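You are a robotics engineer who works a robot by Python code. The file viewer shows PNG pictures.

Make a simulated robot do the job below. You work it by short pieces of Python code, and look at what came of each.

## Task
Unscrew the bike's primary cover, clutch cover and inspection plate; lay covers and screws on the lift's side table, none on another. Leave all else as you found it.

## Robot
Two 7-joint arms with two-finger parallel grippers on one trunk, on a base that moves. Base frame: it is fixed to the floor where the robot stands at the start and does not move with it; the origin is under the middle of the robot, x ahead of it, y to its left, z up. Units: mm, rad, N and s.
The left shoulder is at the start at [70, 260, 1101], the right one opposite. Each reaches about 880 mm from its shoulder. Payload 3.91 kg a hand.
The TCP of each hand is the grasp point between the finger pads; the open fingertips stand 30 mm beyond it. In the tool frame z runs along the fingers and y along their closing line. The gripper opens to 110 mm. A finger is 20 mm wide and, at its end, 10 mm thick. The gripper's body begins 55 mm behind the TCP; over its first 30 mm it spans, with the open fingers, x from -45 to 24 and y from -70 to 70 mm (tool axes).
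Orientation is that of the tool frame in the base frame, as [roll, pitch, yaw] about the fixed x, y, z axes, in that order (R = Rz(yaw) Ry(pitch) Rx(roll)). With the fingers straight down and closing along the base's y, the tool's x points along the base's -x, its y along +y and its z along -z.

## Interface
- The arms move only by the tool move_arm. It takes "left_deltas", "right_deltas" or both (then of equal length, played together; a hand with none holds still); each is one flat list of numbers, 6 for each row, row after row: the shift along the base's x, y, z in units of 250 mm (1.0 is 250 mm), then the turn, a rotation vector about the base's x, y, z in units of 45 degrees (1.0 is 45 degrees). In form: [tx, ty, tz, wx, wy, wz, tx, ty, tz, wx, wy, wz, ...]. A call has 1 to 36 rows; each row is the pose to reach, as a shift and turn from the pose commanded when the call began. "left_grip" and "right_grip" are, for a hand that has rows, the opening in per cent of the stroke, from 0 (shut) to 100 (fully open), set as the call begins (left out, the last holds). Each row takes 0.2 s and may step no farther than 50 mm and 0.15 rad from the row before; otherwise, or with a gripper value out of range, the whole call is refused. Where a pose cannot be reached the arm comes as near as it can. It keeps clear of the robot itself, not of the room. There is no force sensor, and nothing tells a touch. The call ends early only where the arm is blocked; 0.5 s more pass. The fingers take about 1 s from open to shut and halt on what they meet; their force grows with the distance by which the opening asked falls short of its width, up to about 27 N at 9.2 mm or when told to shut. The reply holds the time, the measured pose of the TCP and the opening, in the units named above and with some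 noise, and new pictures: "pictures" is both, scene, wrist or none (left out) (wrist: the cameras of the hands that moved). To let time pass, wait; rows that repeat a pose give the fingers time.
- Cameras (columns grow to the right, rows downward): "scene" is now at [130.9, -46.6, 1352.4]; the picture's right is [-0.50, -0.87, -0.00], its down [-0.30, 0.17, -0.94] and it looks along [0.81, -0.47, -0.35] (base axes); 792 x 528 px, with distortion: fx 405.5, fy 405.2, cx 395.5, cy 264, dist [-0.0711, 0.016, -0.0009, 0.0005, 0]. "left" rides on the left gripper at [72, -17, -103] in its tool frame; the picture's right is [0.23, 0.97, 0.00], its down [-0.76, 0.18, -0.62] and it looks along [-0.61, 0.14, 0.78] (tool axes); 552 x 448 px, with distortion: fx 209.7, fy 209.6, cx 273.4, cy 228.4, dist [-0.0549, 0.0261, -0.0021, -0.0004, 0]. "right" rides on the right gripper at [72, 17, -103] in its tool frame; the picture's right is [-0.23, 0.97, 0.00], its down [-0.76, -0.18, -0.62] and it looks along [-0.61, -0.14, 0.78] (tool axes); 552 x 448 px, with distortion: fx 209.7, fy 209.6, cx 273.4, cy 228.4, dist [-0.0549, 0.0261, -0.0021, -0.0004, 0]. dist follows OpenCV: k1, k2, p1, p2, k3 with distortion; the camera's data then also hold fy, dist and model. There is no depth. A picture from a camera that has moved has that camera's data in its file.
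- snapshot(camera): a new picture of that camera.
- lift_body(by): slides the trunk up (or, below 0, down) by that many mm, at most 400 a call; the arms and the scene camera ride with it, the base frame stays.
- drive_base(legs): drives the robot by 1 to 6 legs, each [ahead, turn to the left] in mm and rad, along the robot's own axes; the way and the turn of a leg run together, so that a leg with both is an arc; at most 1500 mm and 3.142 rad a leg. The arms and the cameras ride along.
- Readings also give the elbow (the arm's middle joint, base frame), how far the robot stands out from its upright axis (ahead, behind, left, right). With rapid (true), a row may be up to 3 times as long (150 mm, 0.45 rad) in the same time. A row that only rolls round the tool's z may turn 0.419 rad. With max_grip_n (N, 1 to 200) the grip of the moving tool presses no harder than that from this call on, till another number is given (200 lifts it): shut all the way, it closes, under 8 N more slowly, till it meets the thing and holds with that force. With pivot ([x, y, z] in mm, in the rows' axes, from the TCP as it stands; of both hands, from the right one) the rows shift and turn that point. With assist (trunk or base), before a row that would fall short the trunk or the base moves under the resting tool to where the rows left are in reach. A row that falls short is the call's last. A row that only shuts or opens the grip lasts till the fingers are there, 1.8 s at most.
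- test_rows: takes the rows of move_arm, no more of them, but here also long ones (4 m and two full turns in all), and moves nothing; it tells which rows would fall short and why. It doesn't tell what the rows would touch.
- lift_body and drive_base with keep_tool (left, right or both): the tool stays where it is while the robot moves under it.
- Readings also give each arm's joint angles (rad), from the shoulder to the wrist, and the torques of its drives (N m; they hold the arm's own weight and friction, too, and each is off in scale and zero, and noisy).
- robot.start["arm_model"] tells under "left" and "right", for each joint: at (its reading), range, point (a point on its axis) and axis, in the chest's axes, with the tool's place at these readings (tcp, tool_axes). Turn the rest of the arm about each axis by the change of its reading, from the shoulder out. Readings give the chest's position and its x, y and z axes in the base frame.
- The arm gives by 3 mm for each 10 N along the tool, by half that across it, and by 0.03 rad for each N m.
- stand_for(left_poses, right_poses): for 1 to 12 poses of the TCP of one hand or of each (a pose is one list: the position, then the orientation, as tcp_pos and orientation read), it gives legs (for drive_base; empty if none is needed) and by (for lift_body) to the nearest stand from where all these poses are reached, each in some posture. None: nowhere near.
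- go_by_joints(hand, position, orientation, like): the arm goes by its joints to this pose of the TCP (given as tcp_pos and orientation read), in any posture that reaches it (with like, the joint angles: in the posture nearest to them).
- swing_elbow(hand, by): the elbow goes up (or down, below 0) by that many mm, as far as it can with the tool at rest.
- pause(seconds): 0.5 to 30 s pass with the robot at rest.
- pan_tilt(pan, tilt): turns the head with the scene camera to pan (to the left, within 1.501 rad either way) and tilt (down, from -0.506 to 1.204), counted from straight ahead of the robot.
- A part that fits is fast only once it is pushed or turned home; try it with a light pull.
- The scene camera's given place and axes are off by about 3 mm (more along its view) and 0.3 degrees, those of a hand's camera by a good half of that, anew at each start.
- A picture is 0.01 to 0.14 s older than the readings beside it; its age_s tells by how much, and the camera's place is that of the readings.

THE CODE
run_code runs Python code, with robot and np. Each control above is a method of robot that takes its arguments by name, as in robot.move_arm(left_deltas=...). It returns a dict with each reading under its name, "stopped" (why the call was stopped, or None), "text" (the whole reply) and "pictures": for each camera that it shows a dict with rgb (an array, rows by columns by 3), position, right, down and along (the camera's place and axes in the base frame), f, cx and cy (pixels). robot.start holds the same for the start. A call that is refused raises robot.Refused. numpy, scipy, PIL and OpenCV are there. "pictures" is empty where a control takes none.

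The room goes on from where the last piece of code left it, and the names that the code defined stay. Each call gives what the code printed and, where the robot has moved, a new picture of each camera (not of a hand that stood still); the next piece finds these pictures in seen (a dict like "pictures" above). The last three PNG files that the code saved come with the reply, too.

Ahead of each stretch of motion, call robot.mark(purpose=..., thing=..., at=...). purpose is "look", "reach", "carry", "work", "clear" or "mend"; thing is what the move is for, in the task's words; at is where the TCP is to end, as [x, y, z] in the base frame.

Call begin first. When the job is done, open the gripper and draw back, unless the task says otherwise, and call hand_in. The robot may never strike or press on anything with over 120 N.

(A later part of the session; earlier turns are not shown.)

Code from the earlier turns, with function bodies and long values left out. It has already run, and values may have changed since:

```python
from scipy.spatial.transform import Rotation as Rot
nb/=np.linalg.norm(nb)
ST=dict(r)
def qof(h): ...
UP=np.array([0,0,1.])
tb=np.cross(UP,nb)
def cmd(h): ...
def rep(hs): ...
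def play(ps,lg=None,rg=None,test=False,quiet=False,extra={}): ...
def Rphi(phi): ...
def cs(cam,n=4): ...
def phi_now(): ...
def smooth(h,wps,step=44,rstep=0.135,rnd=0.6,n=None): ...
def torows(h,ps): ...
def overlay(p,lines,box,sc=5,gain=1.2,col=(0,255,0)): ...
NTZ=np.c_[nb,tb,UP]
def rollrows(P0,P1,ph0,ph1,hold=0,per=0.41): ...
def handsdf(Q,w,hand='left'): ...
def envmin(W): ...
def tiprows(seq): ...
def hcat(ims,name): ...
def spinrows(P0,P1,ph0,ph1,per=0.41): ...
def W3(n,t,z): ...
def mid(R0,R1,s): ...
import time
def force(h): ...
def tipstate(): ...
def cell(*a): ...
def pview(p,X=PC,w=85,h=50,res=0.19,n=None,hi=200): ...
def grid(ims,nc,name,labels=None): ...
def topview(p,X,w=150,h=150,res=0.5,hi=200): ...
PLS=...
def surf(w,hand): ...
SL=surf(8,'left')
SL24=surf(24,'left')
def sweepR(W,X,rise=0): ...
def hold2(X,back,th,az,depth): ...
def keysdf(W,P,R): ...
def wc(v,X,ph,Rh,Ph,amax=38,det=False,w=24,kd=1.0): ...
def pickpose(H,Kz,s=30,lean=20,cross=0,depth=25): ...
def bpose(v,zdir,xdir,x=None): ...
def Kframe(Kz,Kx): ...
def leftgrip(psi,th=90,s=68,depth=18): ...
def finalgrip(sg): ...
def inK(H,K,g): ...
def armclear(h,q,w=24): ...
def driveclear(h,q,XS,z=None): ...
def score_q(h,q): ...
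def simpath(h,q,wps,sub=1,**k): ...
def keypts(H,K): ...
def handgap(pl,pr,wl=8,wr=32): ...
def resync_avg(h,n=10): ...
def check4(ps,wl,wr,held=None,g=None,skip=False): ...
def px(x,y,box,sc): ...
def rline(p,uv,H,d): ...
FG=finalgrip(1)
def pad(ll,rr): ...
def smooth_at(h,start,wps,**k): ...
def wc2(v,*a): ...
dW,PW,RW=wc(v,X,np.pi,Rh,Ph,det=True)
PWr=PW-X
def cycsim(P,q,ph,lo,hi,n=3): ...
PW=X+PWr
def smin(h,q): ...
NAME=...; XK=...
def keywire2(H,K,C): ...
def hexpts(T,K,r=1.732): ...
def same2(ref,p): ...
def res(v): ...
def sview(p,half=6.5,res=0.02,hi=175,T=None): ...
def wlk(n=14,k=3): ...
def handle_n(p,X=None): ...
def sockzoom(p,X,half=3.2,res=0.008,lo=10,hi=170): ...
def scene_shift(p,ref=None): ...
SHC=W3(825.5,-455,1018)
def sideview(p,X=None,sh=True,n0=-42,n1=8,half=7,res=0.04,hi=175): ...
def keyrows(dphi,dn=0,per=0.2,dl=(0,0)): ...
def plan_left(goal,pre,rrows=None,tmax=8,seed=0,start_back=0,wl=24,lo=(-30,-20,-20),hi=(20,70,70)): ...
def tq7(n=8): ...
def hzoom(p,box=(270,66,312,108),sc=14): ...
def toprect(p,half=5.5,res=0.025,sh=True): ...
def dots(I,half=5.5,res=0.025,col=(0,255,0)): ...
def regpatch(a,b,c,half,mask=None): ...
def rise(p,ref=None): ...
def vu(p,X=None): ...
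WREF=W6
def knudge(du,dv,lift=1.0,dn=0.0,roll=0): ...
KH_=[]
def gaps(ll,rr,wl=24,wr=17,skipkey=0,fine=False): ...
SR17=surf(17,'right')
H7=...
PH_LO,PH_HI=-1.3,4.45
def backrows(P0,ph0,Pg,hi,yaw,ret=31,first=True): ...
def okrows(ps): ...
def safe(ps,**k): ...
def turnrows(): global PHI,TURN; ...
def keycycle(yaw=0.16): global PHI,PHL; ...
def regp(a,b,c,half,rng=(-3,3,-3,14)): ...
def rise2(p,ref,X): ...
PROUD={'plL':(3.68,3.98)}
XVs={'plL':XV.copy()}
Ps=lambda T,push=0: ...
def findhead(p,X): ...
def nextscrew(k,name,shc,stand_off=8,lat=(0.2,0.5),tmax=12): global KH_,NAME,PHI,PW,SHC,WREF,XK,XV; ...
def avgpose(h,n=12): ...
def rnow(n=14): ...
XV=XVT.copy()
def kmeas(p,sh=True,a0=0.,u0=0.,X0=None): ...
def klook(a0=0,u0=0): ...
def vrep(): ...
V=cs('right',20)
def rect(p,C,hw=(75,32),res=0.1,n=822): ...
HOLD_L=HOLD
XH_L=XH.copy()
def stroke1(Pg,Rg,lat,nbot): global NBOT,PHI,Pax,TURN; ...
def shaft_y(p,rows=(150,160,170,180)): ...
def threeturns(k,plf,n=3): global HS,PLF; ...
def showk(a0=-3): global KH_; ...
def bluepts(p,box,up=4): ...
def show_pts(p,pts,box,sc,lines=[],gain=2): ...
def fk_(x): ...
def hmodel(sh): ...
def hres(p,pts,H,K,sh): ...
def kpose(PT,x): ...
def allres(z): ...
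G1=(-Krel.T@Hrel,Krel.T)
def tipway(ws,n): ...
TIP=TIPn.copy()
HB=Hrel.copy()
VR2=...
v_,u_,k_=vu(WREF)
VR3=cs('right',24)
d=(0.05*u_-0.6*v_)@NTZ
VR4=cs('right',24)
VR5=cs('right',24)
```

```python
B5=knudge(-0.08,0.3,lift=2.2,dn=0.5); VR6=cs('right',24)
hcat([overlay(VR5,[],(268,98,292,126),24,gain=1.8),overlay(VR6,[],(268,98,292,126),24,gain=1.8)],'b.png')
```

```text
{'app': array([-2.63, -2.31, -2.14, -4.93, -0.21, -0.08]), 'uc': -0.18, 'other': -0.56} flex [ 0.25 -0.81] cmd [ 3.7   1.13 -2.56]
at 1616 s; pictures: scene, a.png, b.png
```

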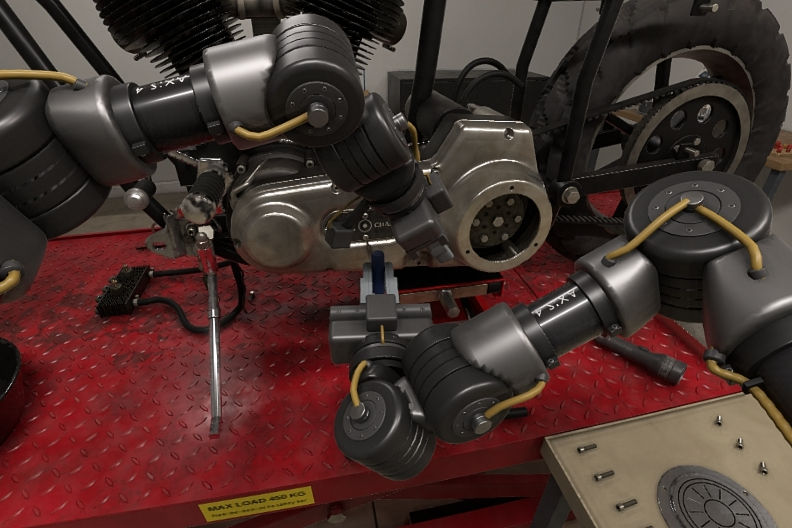

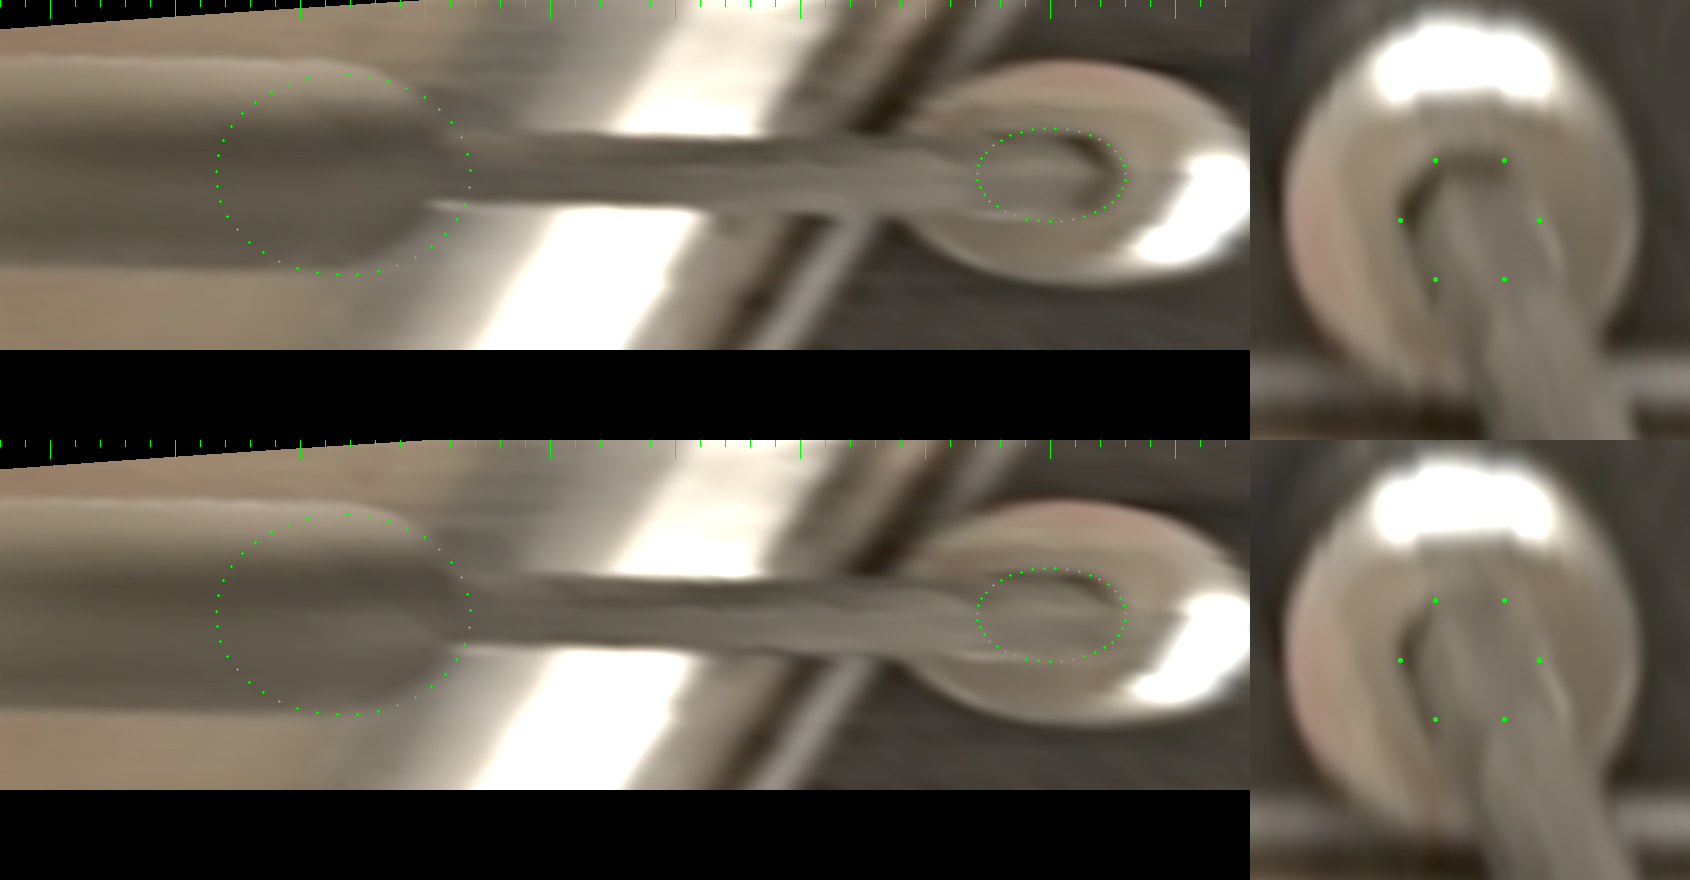

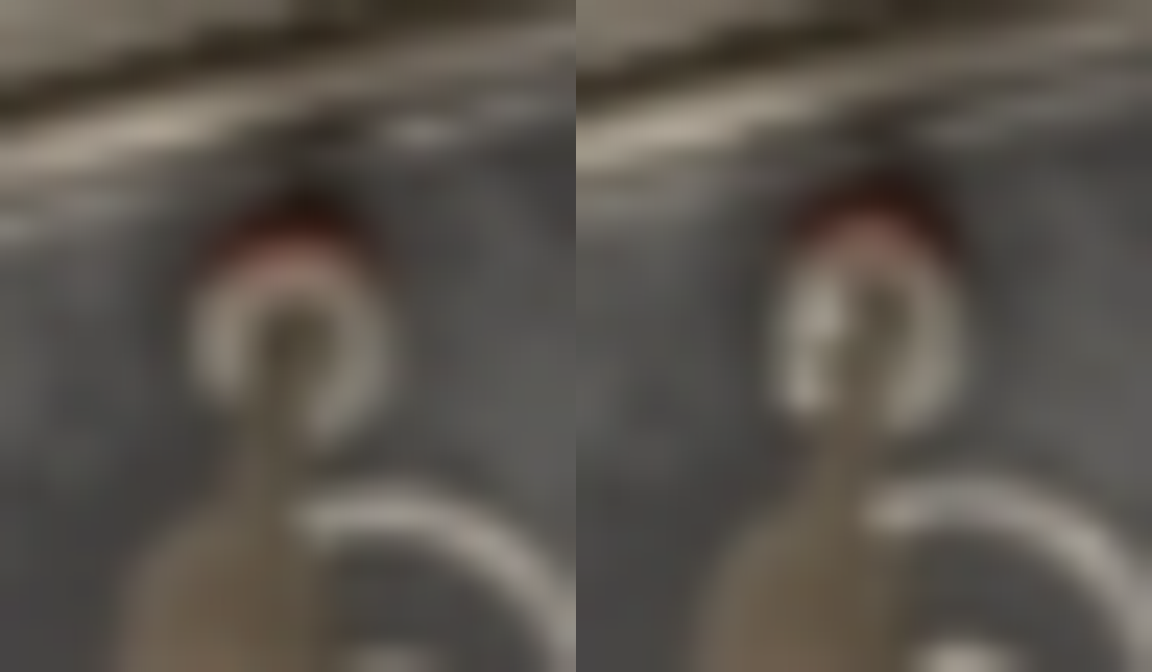

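```python
B6=knudge(-0.3,0.05,lift=2.6,dn=0.4); VR7=cs('right',24)
hcat([overlay(VR6,[],(268,98,292,126),24,gain=1.8),overlay(VR7,[],(268,98,292,126),24,gain=1.8)],'b.png')
```

```text
{'app': array([-0.79, -0.51, -0.32,  1.83,  1.61,  1.6 ]), 'uc': -0.64, 'other': -1.04} flex [ 0.23 -0.71] cmd [ 4.1   1.43 -2.64]
at 1617 s; pictures: scene, a.png, b.png
```

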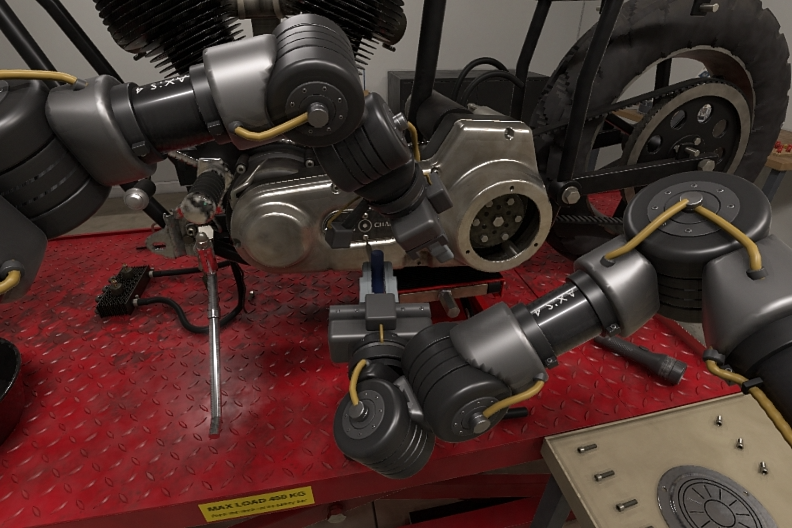

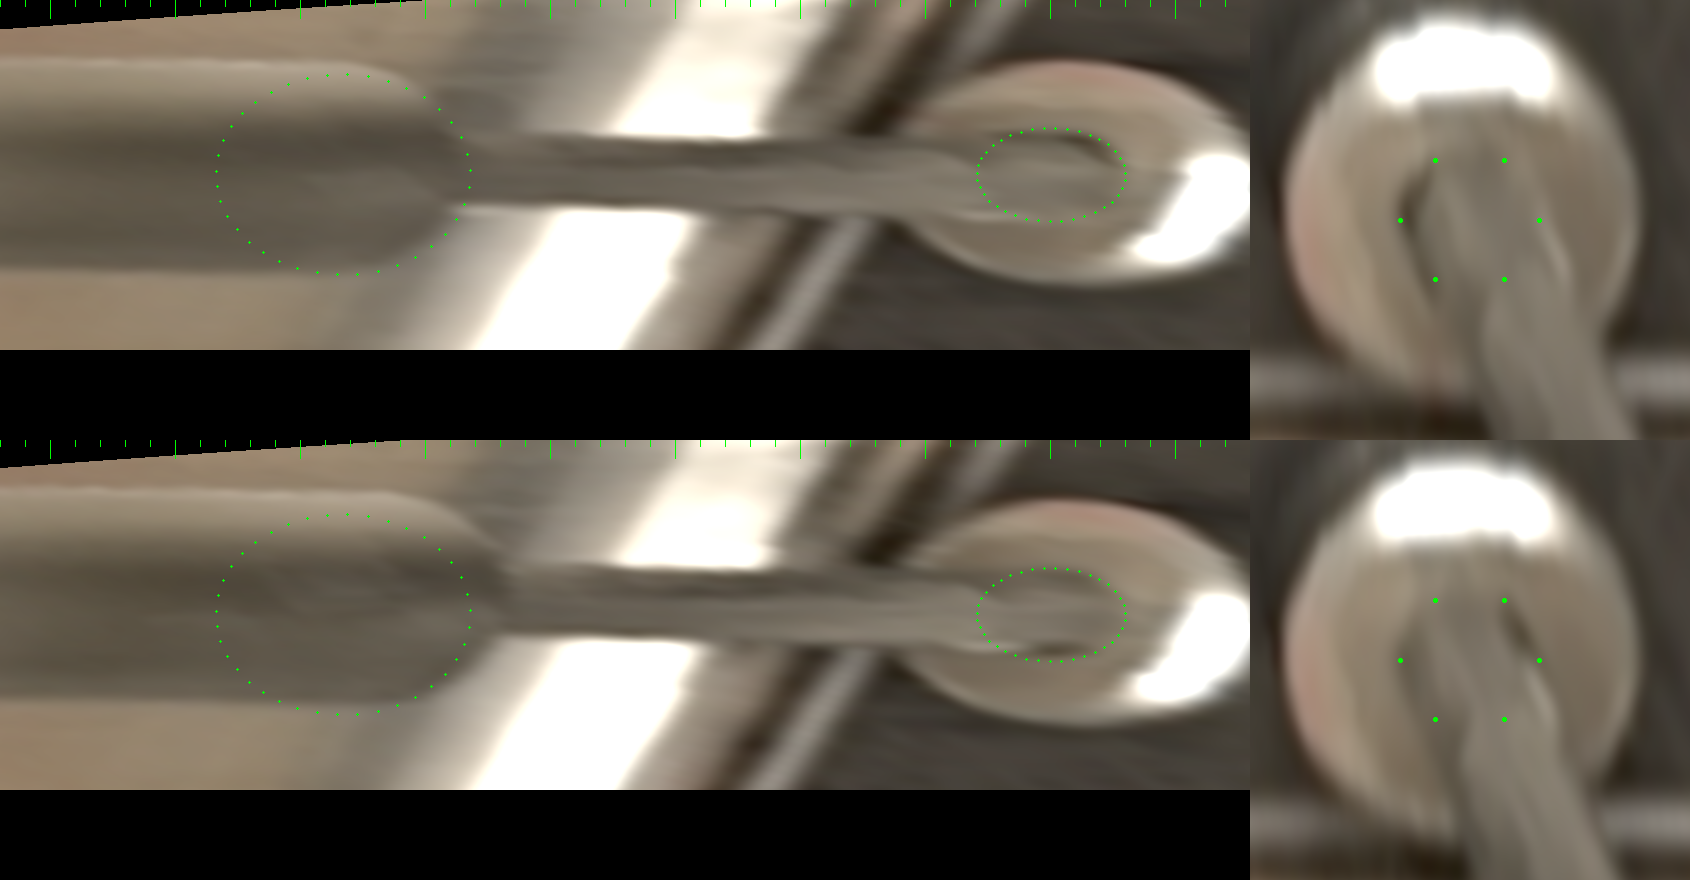

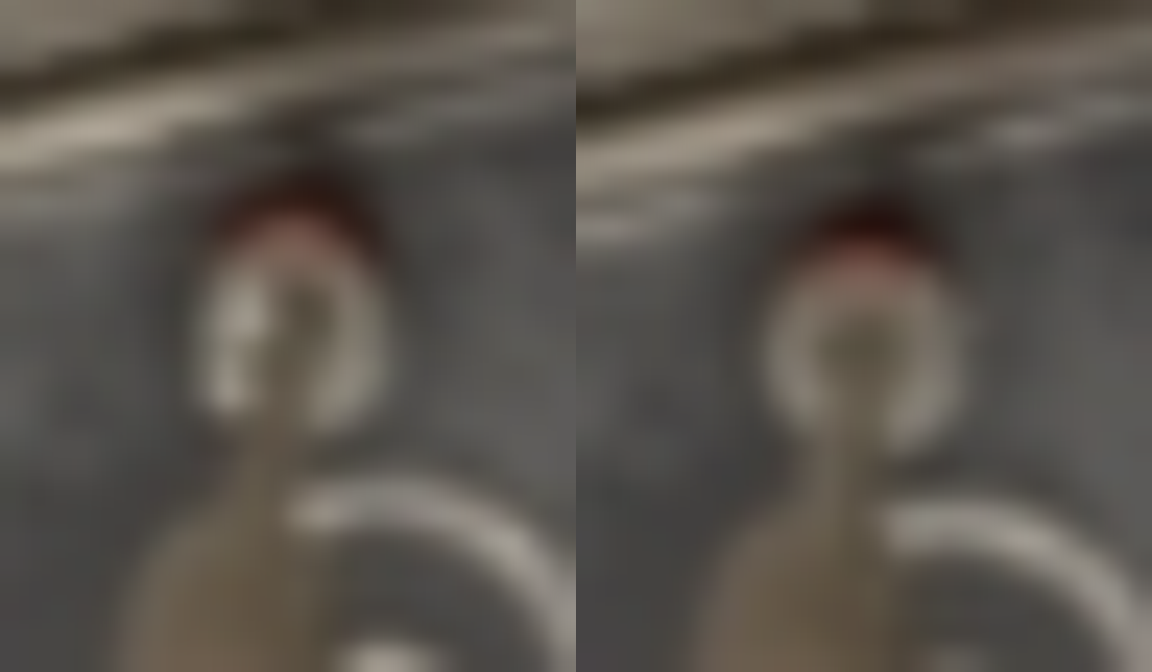

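```python
P,R=cmd('right'); T=P+R@TIP; a=-nb*120+tb*(-1.1)+UP*2.6; c=np.cross(-nb,a/np.linalg.norm(a)); Rn=Rot.from_rotvec(c).as_matrix()@R
r0=[(T+nb*1.0-R@TIP,R),(T+nb*1.8-Rn@TIP,Rn)]; print(((r0[-1][0]+Rn@HB-XV)@NTZ).round(1))
dB=PLS['plB']+NTZ@[0,0.3,-0.1]-PLS['plT']; HOLD=(HOLD_L[0]+XVs['plT']-XVs['plL']+dB,HOLD_L[1]); XH=XH_L+XVs['plT']-XVs['plL']+dB
def gaps2(ll,rr,g,wl=24,wr=17,fine=False):
    A=SL24 if wl>15 else SL; A=A if fine else A[::2]; o=[]
    for (Pl,Rl),(Pr,Rr) in zip(ll,rr):
        W=A@Rl.T+Pl; K=Rr@g[1].T; kp,kr=keypts(Pr-K@g[0],K); hh=handsdf((W-Pr)@Rr,wr,'right').min()
        if fine: hh=min(hh,handsdf((SR17@Rr.T+Pr-Pl)@Rl,wl,'left').min())
        o.append([hh,(handsdf((kp-Pl)@Rl,wl,'left')-kr).min(),envmin(W).min(),(envmin(kp)-kr).min()+12])
    return np.array(o)
_g=gaps; gaps=lambda ll,rr,wl=24,wr=17,skipkey=0,fine=False:gaps2(ll,rr,G1,wl,wr,fine)
ll,r2=plan_left(HOLD,24,rrows=r0,tmax=8); gaps=_g
ps={'left':ll,'right':r2}; m,g_=check4(ps,24,17,'right',G1)
if g_[0]>8 and g_[2]>3 and m[1]>5 and m[3]>10:
    robot.mark(purpose='reach',thing='steady the key in the '+NAME,at=[float(v) for v in HOLD[0]])
    if safe(ps):
        HREF=cs('left',20); rep(['left','right'])
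        hcat([hzoom(HREF),overlay(H7,[],(225,130,325,270),4,gain=1.8),overlay(HREF,[],(225,130,325,270),4,gain=1.8)],'a.png')
```

```text
[-114.1    0.3   -0. ]
gaps [14. 12. 12. -0.] rows 13
rows 13 {'arms': 14.0, 'envL': 10.0, 'envR': 100.0, 'forearms': 47.0, 'furn': 172.0, 'mgL': 0.28, 'mgR': 0.11} qL [ 2.05  0.39 -1.75  1.67 -1.02  0.07  0.16] qR [ 1.8   0.01 -2.04  2.02 -0.04 -1.87  2.11]
   hand-hand, arm-arm, key-hand, key-env [ 14.  47.   7. -12.] at [ 8 12 11  3]
left t 1619.6 pos [ 794.  -410.9 1008. ] err [ 0.3 -1.1 -0.2] rot err [0.003 0.001 0.001] w 24.3 q [ 2.04  0.39 -1.74  1.67 -1.03  0.06  0.15]
right t 1619.6 pos [ 728.8 -421.8 1003.1] err [-1.2 -2.  -1.4] rot err [ 0.005  0.004 -0.001] w 15.8 q [ 1.79  0.02 -2.04  2.02 -0.04 -1.87  2.11]
at 1620 s; pictures: scene, left, a.png
```

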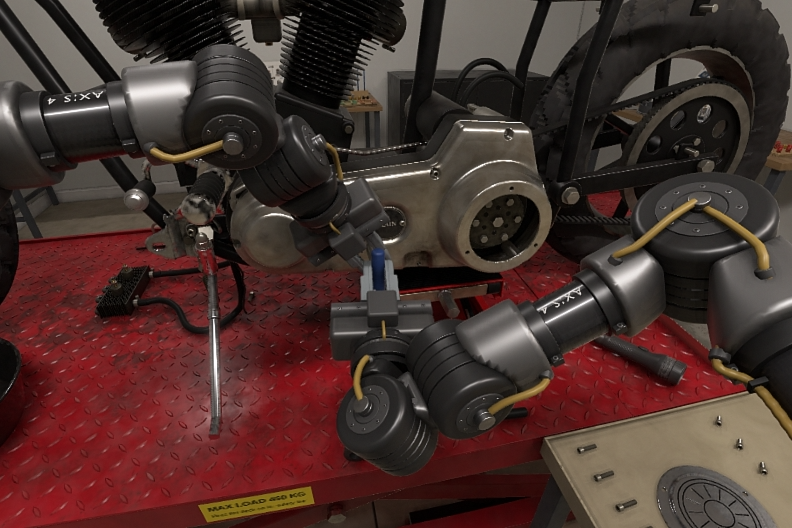

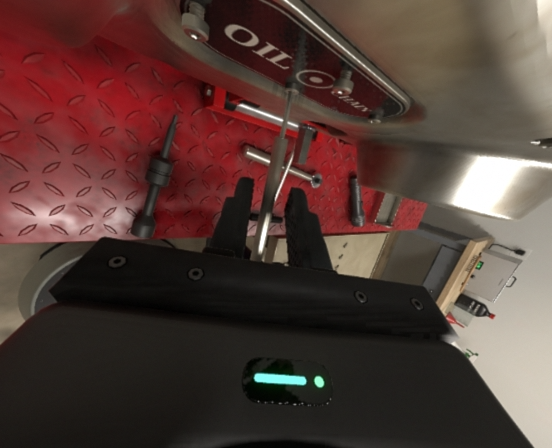

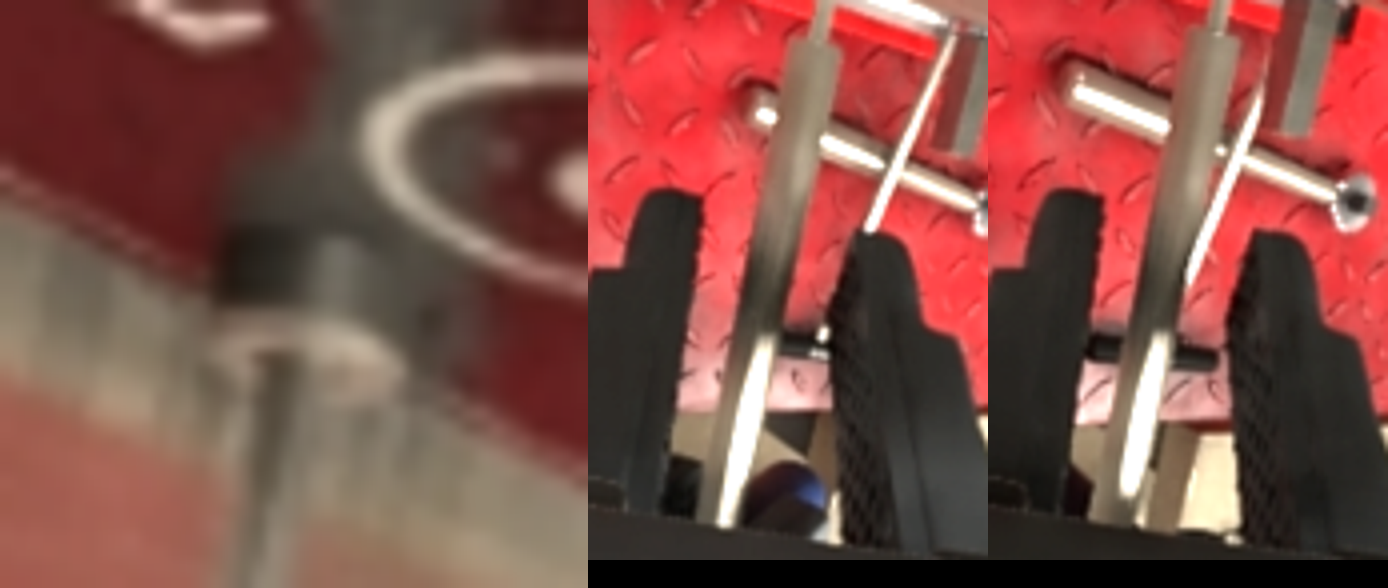

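```python
Pax=XV+tb*0.5-UP*0.2+nb*(6.0-135.9); NBOT=5.4; TURN=0; PHI=np.pi; PLF=W3(825.5,-466,1012)
rr=[cmd('right')]*3+smooth('right',[(Ps(0),Rphi(np.pi))],n=3)
g=gaps2([cmd('left')]*len(rr),rr,FG,wl=8,wr=36); print(g[:,0].round())
r2=[(Ps(0),Rphi(np.pi))]*4+spinrows(Ps(0,1.4),Ps(0.7,1.4),np.pi,PH_LO)
if g[:,0].min()>6 and okrows({'right':rr+r2}):
    robot.mark(purpose='mend',thing='take the key handle square again',at=[float(v) for v in Ps(0)])
    play({'left':[cmd('left')]*3},lg=0,extra={'max_grip_n':4},quiet=True); print('left w',ST['left_gripper_width'])
    if 7<ST['left_gripper_width']<10 and safe({'right':rr},rg=36):
        TIP=np.array([0,0,135.9]); HB=np.array([0,0,15.9]); V1=cs('right',8); H1_=same2(HREF,cs('left',15)); print(rise2(H1_,HREF,XH))
        hcat([hzoom(HREF,sc=10),hzoom(H1_,sc=10),overlay(V1,[],(210,110,340,260),4,gain=1.8),overlay(V,[],(210,110,340,260),4,gain=1.8)],'a.png')
```

```text
[15. 15. 15. 15. 15. 14.]
left w 7.8
(-0.08, np.float64(1.0), np.float64(0.98))
at 1624 s; pictures: scene, right, left, a.png
```

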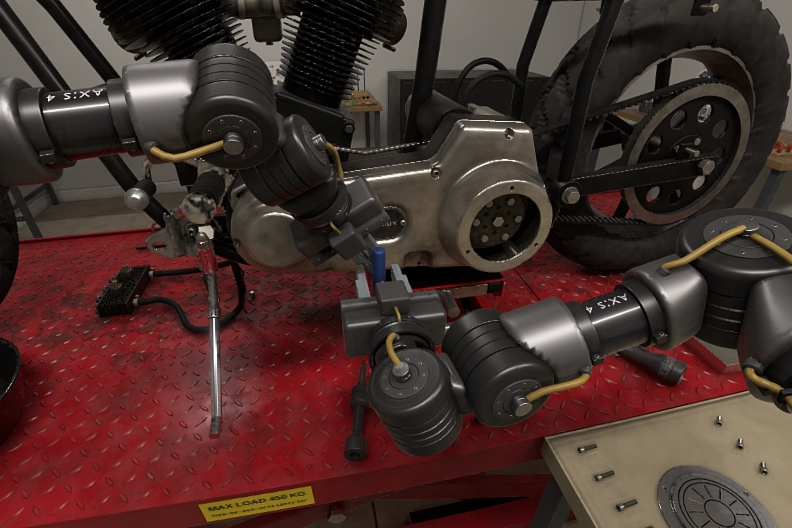

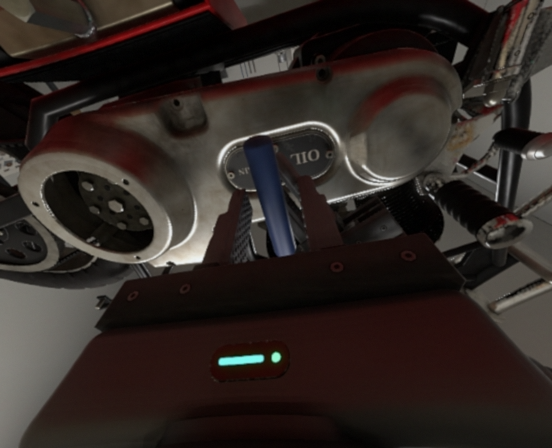

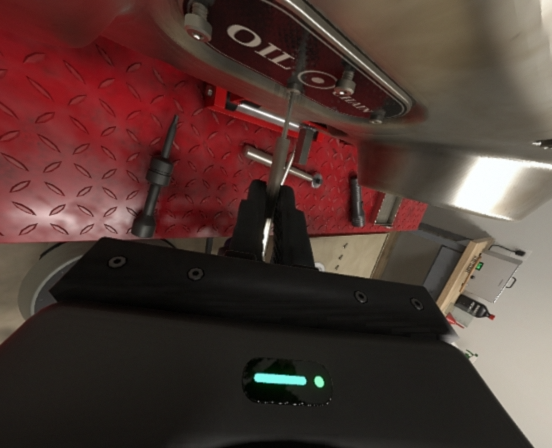

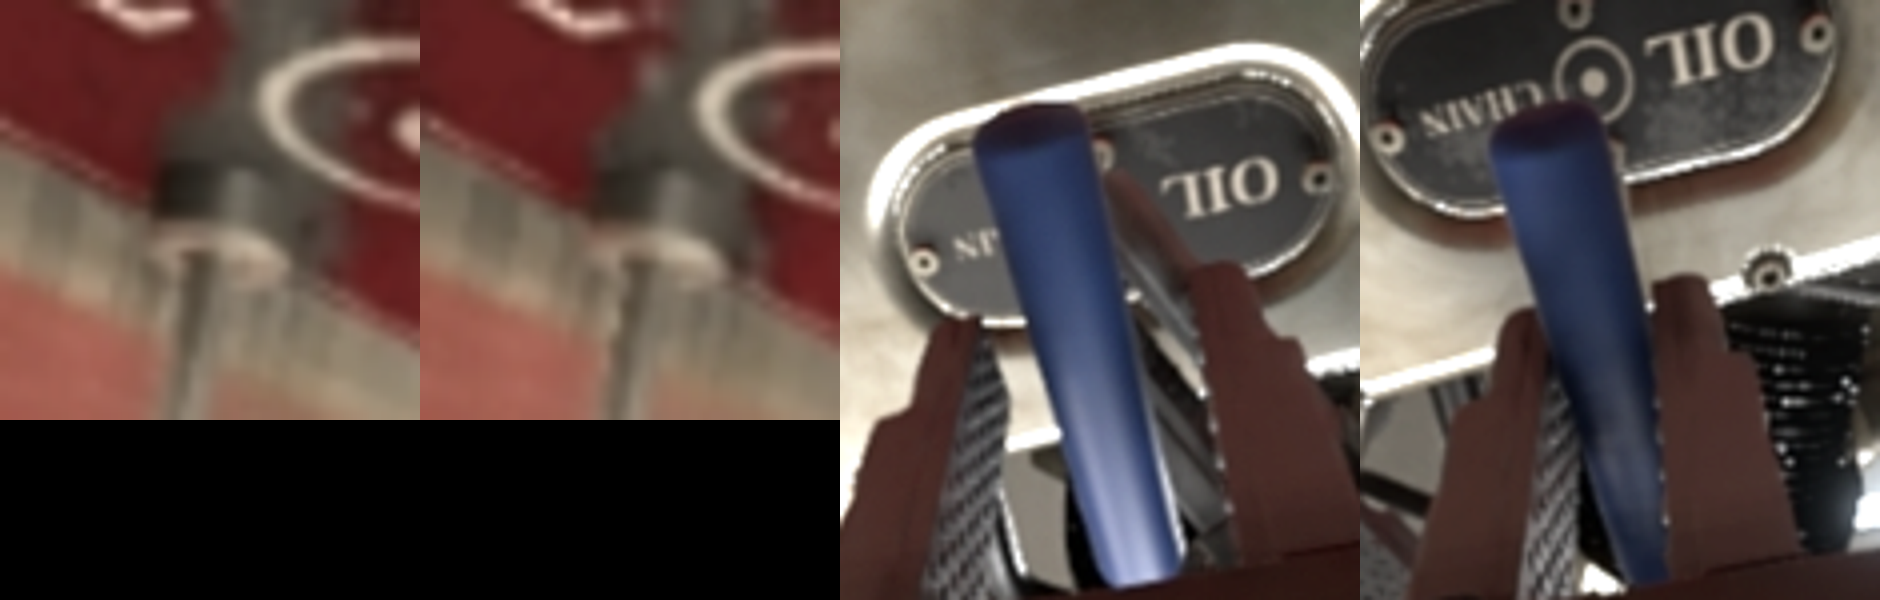

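```python
robot.mark(purpose='work',thing='unscrew '+NAME,at=[float(v) for v in Ps(3.7)])
ok=safe({'right':r2},rg=0,extra={'max_grip_n':200}); PHI=PH_LO; TURN=0.68; HS=[H1_,same2(HREF,cs('left',15))]; a=rise2(HS[-1],HREF,XH); print(ok,a,ST['right_gripper_width'])
if ok and a[0]>0.35:
    for i in range(3):
        if not keycycle(): break
        HS.append(same2(HREF,cs('left',15))); a=rise2(HS[-1],HREF,XH); print('rise',a,'expected',round(1.058*TURN,2))
        if abs(a[0]-1.058*TURN)>0.7: break
    PROUD['plB']=(round(TURN,2),a[0])
hcat([hzoom(p,sc=9) for p in HS],'a.png')
```

```text
True (0.5, np.float64(1.0), np.float64(0.95)) 15.8
TEST: right hand would fall short: row 19, 20 (row 19: joint 3, 7 at its end (1 is at the shoulder); short by 2.0 mm and 0.332 rad; another posture of the arm reaches the last pose; with assist the robot looks for a place from which the rows are in reach)
TEST: right hand would fall short: row 15, 16 (row 15: joint 3, 7 at its end (1 is at the shoulder); short by 2.0 mm and 0.192 rad; another posture of the arm reaches the last pose; with assist the robot looks for a place from which the rows are in reach)
at 1630 s; pictures: scene, right, a.png
```

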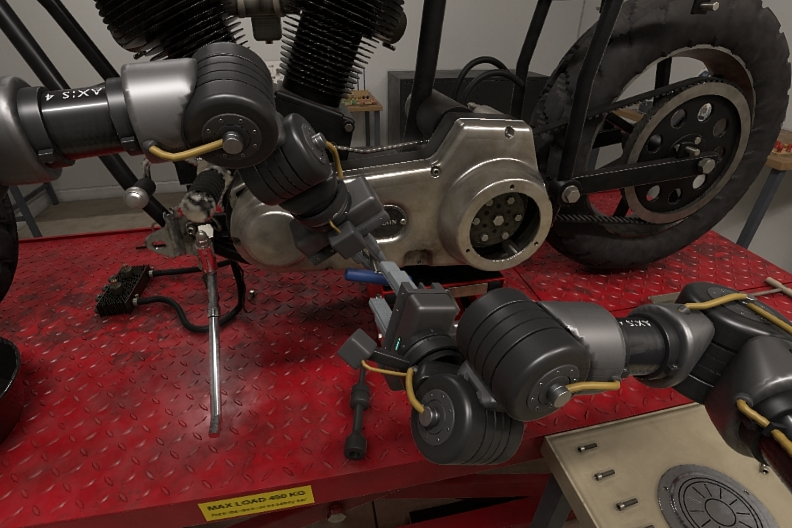

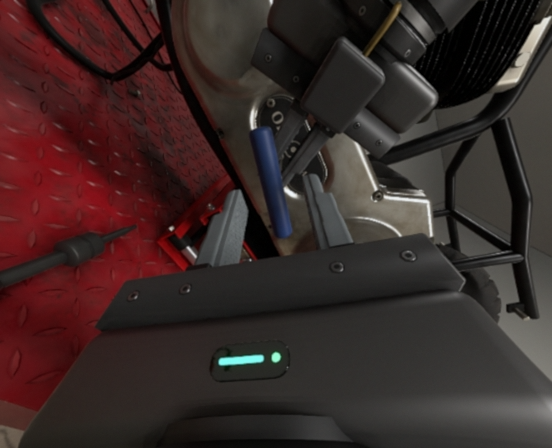

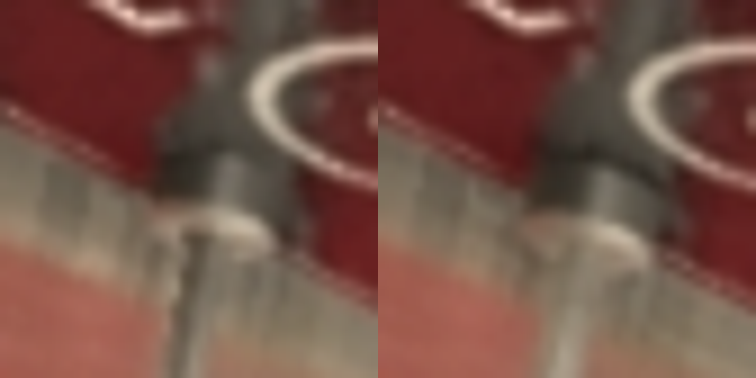

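```python
print(qof('right').round(2),phi_now(),((cmd('right')[0]-Ps(TURN))@NTZ).round(1))
def tst(rows):
    t=robot.test_rows(right_deltas=torows('right',rows))['text']; return 'ok' if 'every row' in t else t[28:130]
for yaw in(0.16,0.05):
  for hi in(4.35,4.25,4.15,4.05):
    r1=backrows(cmd('right')[0],PHI,Ps(TURN),hi,yaw,first=False)[1:]
    print(yaw,hi,tst(r1),'|',tst(r1+spinrows(Ps(TURN,1.4),Ps(TURN+1,1.4),hi,-1.55)[:36-len(r1)]))
```

```text
[ 1.45  0.19 -1.39  2.19 -1.22 -1.58 -1.85] -1.2966683262005003 [-30.6  -4.8   0. ]
0.16 4.35  row 15 (row 15: joint 3, 7 at its end (1 is at the shoulder); short by 2.0 mm and 0.07 rad; another p |  row 15 (row 15: joint 3, 7 at its end (1 is at the shoulder); short by 2.0 mm and 0.07 rad; another p
0.16 4.25 ok | ok
0.16 4.15 ok | ok
0.16 4.05 ok | ok
0.05 4.35 ok | ok
0.05 4.25 ok | ok
0.05 4.15 ok | ok
0.05 4.05 ok | ok
at 1630 s; pictures: scene
```

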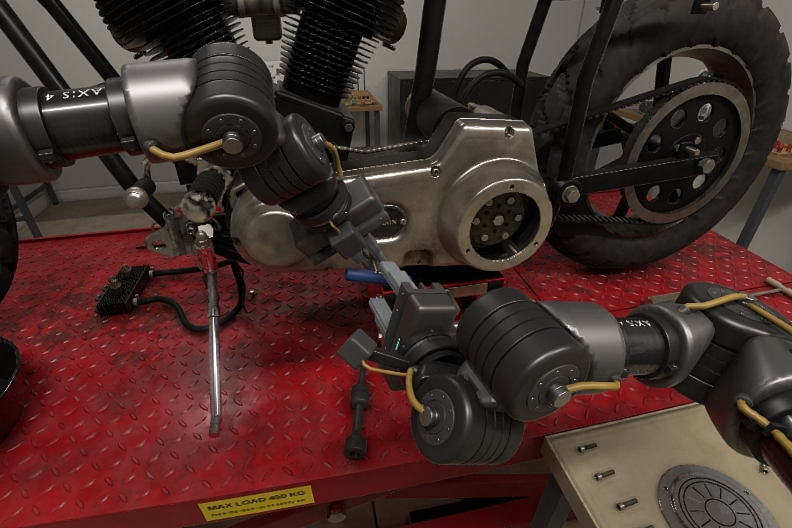

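```python
r1=backrows(cmd('right')[0],PHI,Ps(TURN),4.25,0.16,first=False)[1:]; r2=spinrows(Ps(TURN,1.4),Ps(TURN+1,1.4),4.25,-1.5)
g1=gaps([cmd('left')]*len(r1),r1,wl=8,wr=50)[:,0].min(); g2=gaps([cmd('left')]*len(r2),r2,wl=8,wr=17)[:,0].min(); print(g1,g2)
if min(g1,g2)>5 and safe({'right':r1},rg=50):
    PHL=PHI; PHI=PH_HI=4.25; PH_LO=-1.5; ok=turnrows(); HS.append(same2(HREF,cs('left',15))); a=rise2(HS[-1],HREF,XH); print('rise',a,'expected',round(1.058*TURN,2))
    for i in range(2):
        if not ok or abs(a[0]-1.058*TURN)>0.7: break
        ok=keycycle(); HS.append(same2(HREF,cs('left',15))); a=rise2(HS[-1],HREF,XH); print('rise',a,'expected',round(1.058*TURN,2))
    PROUD['plB']=(round(TURN,2),a[0])
hcat([hzoom(p,sc=9) for p in HS],'a.png')
```

```text
9.275295988840938 14.630530425881553
turns 1.71 err [ 1.  -1.3  1. ] w 15.8 8.2 q [ 1.48  0.16 -1.5   2.05 -0.77 -1.65 -2.39]
rise (1.89, np.float64(1.0), np.float64(0.96)) expected 1.81
turns 2.71 err [ 0.2 -1.9  0. ] w 15.9 8.4 q [ 1.48  0.16 -1.52  2.06 -0.74 -1.66 -2.41]
rise (2.8, np.float64(1.0), np.float64(0.91)) expected 2.87
turns 3.71 err [ 0.3 -0.5  0.5] w 15.9 8.4 q [ 1.47  0.16 -1.49  2.06 -0.76 -1.67 -2.42]
rise (3.82, np.float64(1.0), np.float64(0.92)) expected 3.93
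at 1660 s; pictures: scene, right, a.png
```

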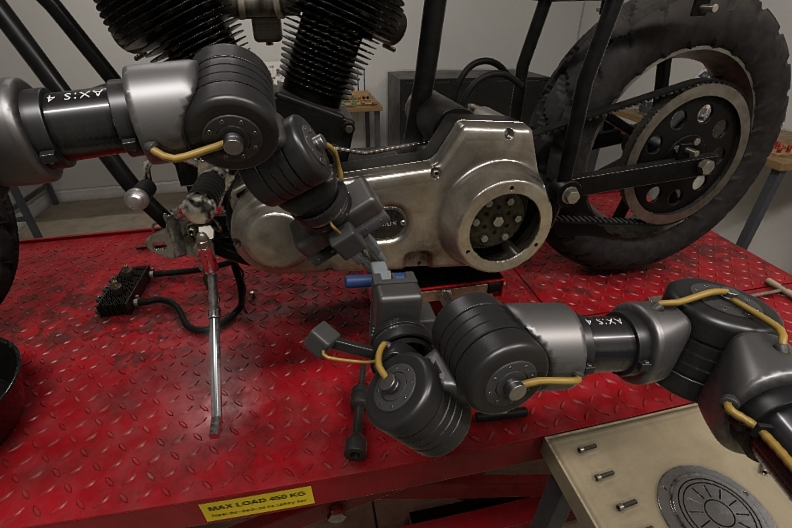

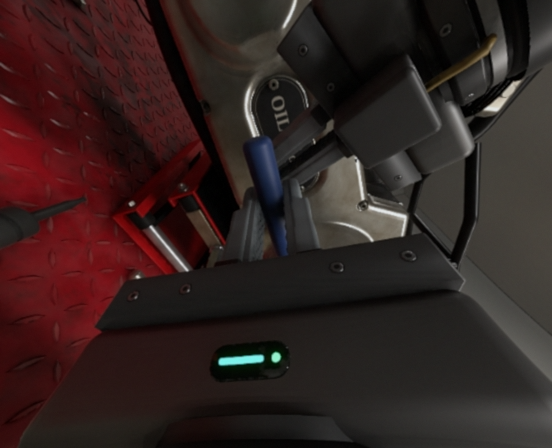

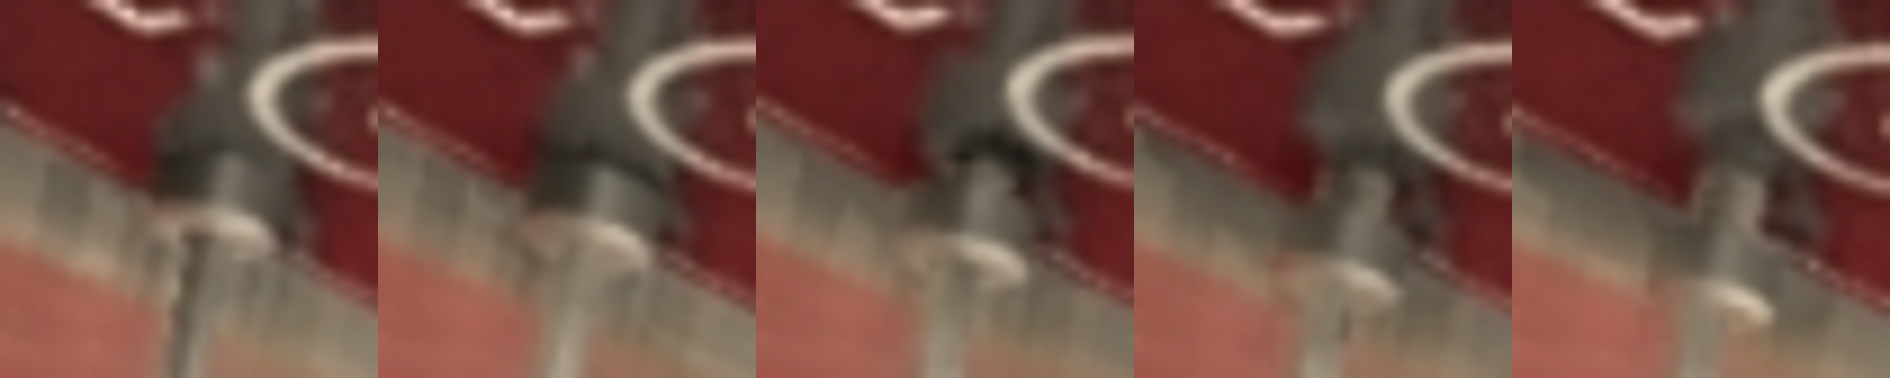

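```python
def nextscrew(k,name,shc,stand_off=8,lat=(0.2,0.5),tmax=12):
    global NAME,XK,PHI,XV,WREF,SHC,PW,KH_
    X=PLS[k]; P0,R0=cmd('right'); Pb=X+nb*(2.75-stand_off-135.9)+tb*lat[0]+UP*lat[1]; Pm_=P0+nb*((X-P0)@nb-135.9-8); PWn=X+PWr; Pe=Pb+nb*((Pm_-Pb)@nb)
    m_=max(2,int(np.ceil(np.linalg.norm(Pe-Pm_)/24))); rr=[(P0-nb*3,R0),(Pm_+nb*2,R0),(Pm_,R0)]; ph=PHI
    for i in range(1,m_+1): s=i/m_; s=0.5*s+0.5*s*s*(3-2*s); ph+=0.13; rr.append((Pm_+(Pe-Pm_)*s,Rphi(ph)))
    rr+=rollrows(Pe,Pe,ph,np.pi-0.13)+[(Pb-nb*2,Rphi(np.pi)),(Pb,Rphi(np.pi))]; Pl,Rl=cmd('left'); rng=np.random.default_rng(0); out=[]; t0=time.time()
    while time.time()-t0<tmax:
        Pa=Pl-Rl[:,2]*rng.uniform(22,40); vl=Pa+(PWn-Pa)*rng.uniform(0.3,0.7)+NTZ@rng.uniform((-30,-20,-10),(15,60,70)); wp=[(Pa,Rl),(vl,mid(Rl,RW,rng.uniform(0.1,0.9))),(PWn,RW)]
        ll=smooth('left',wp,rnd=0.7,n=len(smooth('left',wp))+int(rng.integers(0,8))); l2,r2=pad(ll,rr); g=gaps(l2,r2); g[:,1]+=5; out.append((min(g[:,:3].min(),12)-0.3*len(l2)+0.1*g[:,0].min(),l2,r2))
    out.sort(key=lambda x:-x[0]); b=max(out[:12],key=lambda x:min(gaps(x[1],x[2],fine=True)[:,0].min(),12)+x[0]*0.3); ps={'left':b[1],'right':b[2]}; m,g_=check4(ps,24,17,'right',FG); print(len(b[1]))
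    if g_[0]<7 or g_[2]<3 or m[1]<5 or m[3]<10 or not okrows(ps): print('NOT MOVED'); return False
    robot.mark(purpose='clear',thing='let go of the key shaft',at=[float(v) for v in Pl]); play({'left':[cmd('left')]},lg=24,quiet=True); print('left w',ST['left_gripper_width'])
    if ST['left_gripper_width']<20: return False
    NAME=name; XK=X; PW=PWn; robot.mark(purpose='reach',thing=NAME+' with the key',at=[float(v) for v in Pb+nb*stand_off])
    if not safe(ps): return False
    PHI=np.pi; WREF=cs('left',20); XV=findhead(WREF,X); XVs[k]=XV; SHC=W3(825.5,*shc); KH_=[]; rep(['left','right']); return True
HOLD_B=HOLD
if nextscrew('plR','inspection plate screw (right)',(-536,1022),stand_off=4,lat=(2.6,0.2)): showk(-4)
```

```text
rows 19 {'arms': -2.0, 'envL': 11.0, 'envR': 74.0, 'forearms': 60.0, 'furn': 199.0, 'mgL': 0.28, 'mgR': 0.3} qL [ 1.98  0.04 -1.49  1.29 -1.19 -0.    1.54] qR [ 1.77  0.31 -1.92  2.17 -0.01 -1.58  1.93]
   hand-hand, arm-arm, key-hand, key-env [11. 50.  8. -6.] at [18 18  0  0]
19
left w 24.4
head at [1.16 0.03] match 0.95
left t 1665.5 pos [ 779.8 -558.1 1055.3] err [ 1.2 -0.7 -0.8] rot err [ 0.005 -0.001  0.   ] w 24.4 q [ 1.98  0.04 -1.49  1.29 -1.19 -0.01  1.54]
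right t 1665.5 pos [ 735.7 -482.5 1010.6] err [ 0.7 -1.8 -1.8] rot err [ 0.001  0.004 -0.001] w 15.9 q [ 1.76  0.32 -1.91  2.17 -0.03 -1.57  1.93]
{'app': array([-5.06, -4.83, -5.07,  1.86,  2.19,  2.49]), 'uc': -0.08, 'other': 0.34} [-1.25  1.44  0.17]
at 1665 s; pictures: scene, right, left, a.png
```

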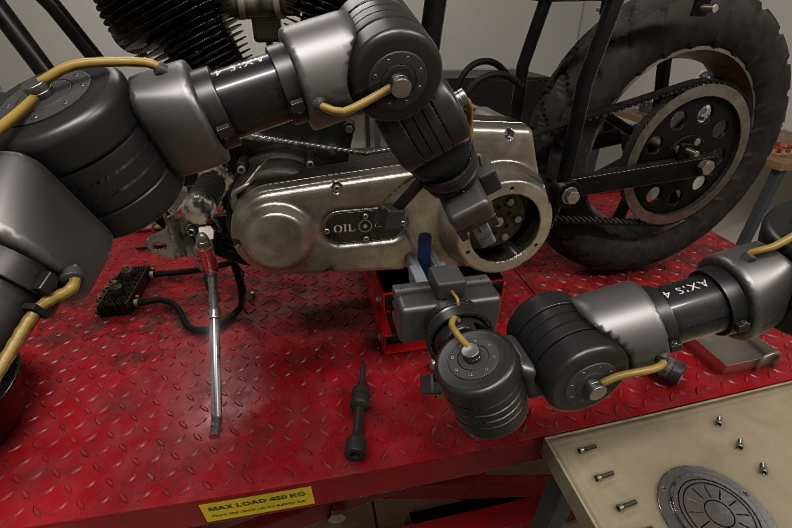

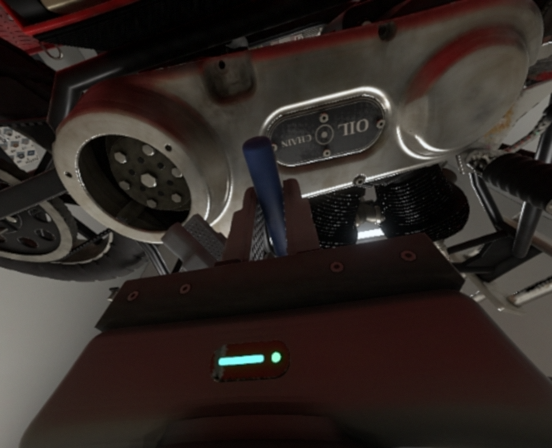

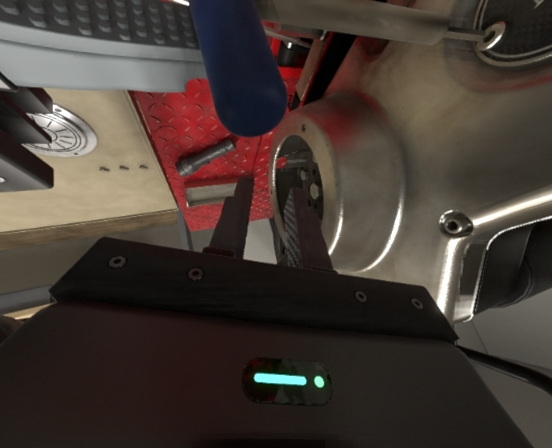

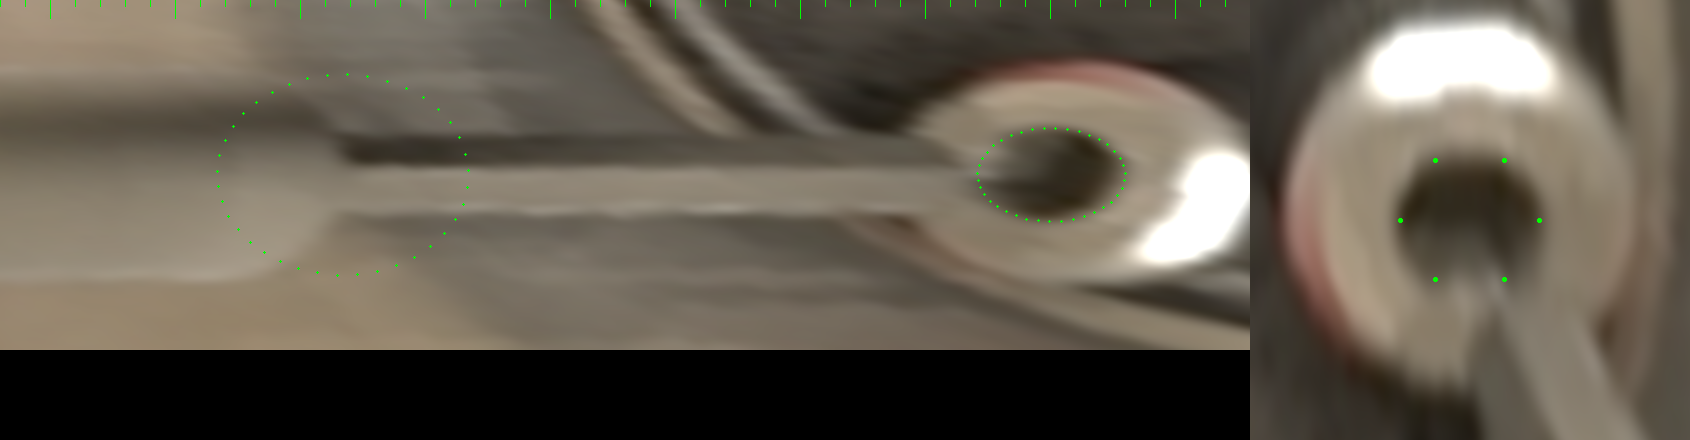

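```python
v_,u_,k_=vu(WREF); d=(0.05*u_+0.5*v_)@NTZ
tiprows([([2.0,d[1],d[2]],0),([3.4,d[1],d[2]],0),([4.3,d[1],d[2]],0)]); C1=klook(a0=0)
```

```text
{'app': array([-0.64, -0.69, -0.51,  2.02,  2.29,  2.75]), 'uc': -0.46, 'other': -0.08} flex [ 0. -0.] cmd [3.05 1.6  0.65]
at 1666 s; pictures: scene, right, a.png
```

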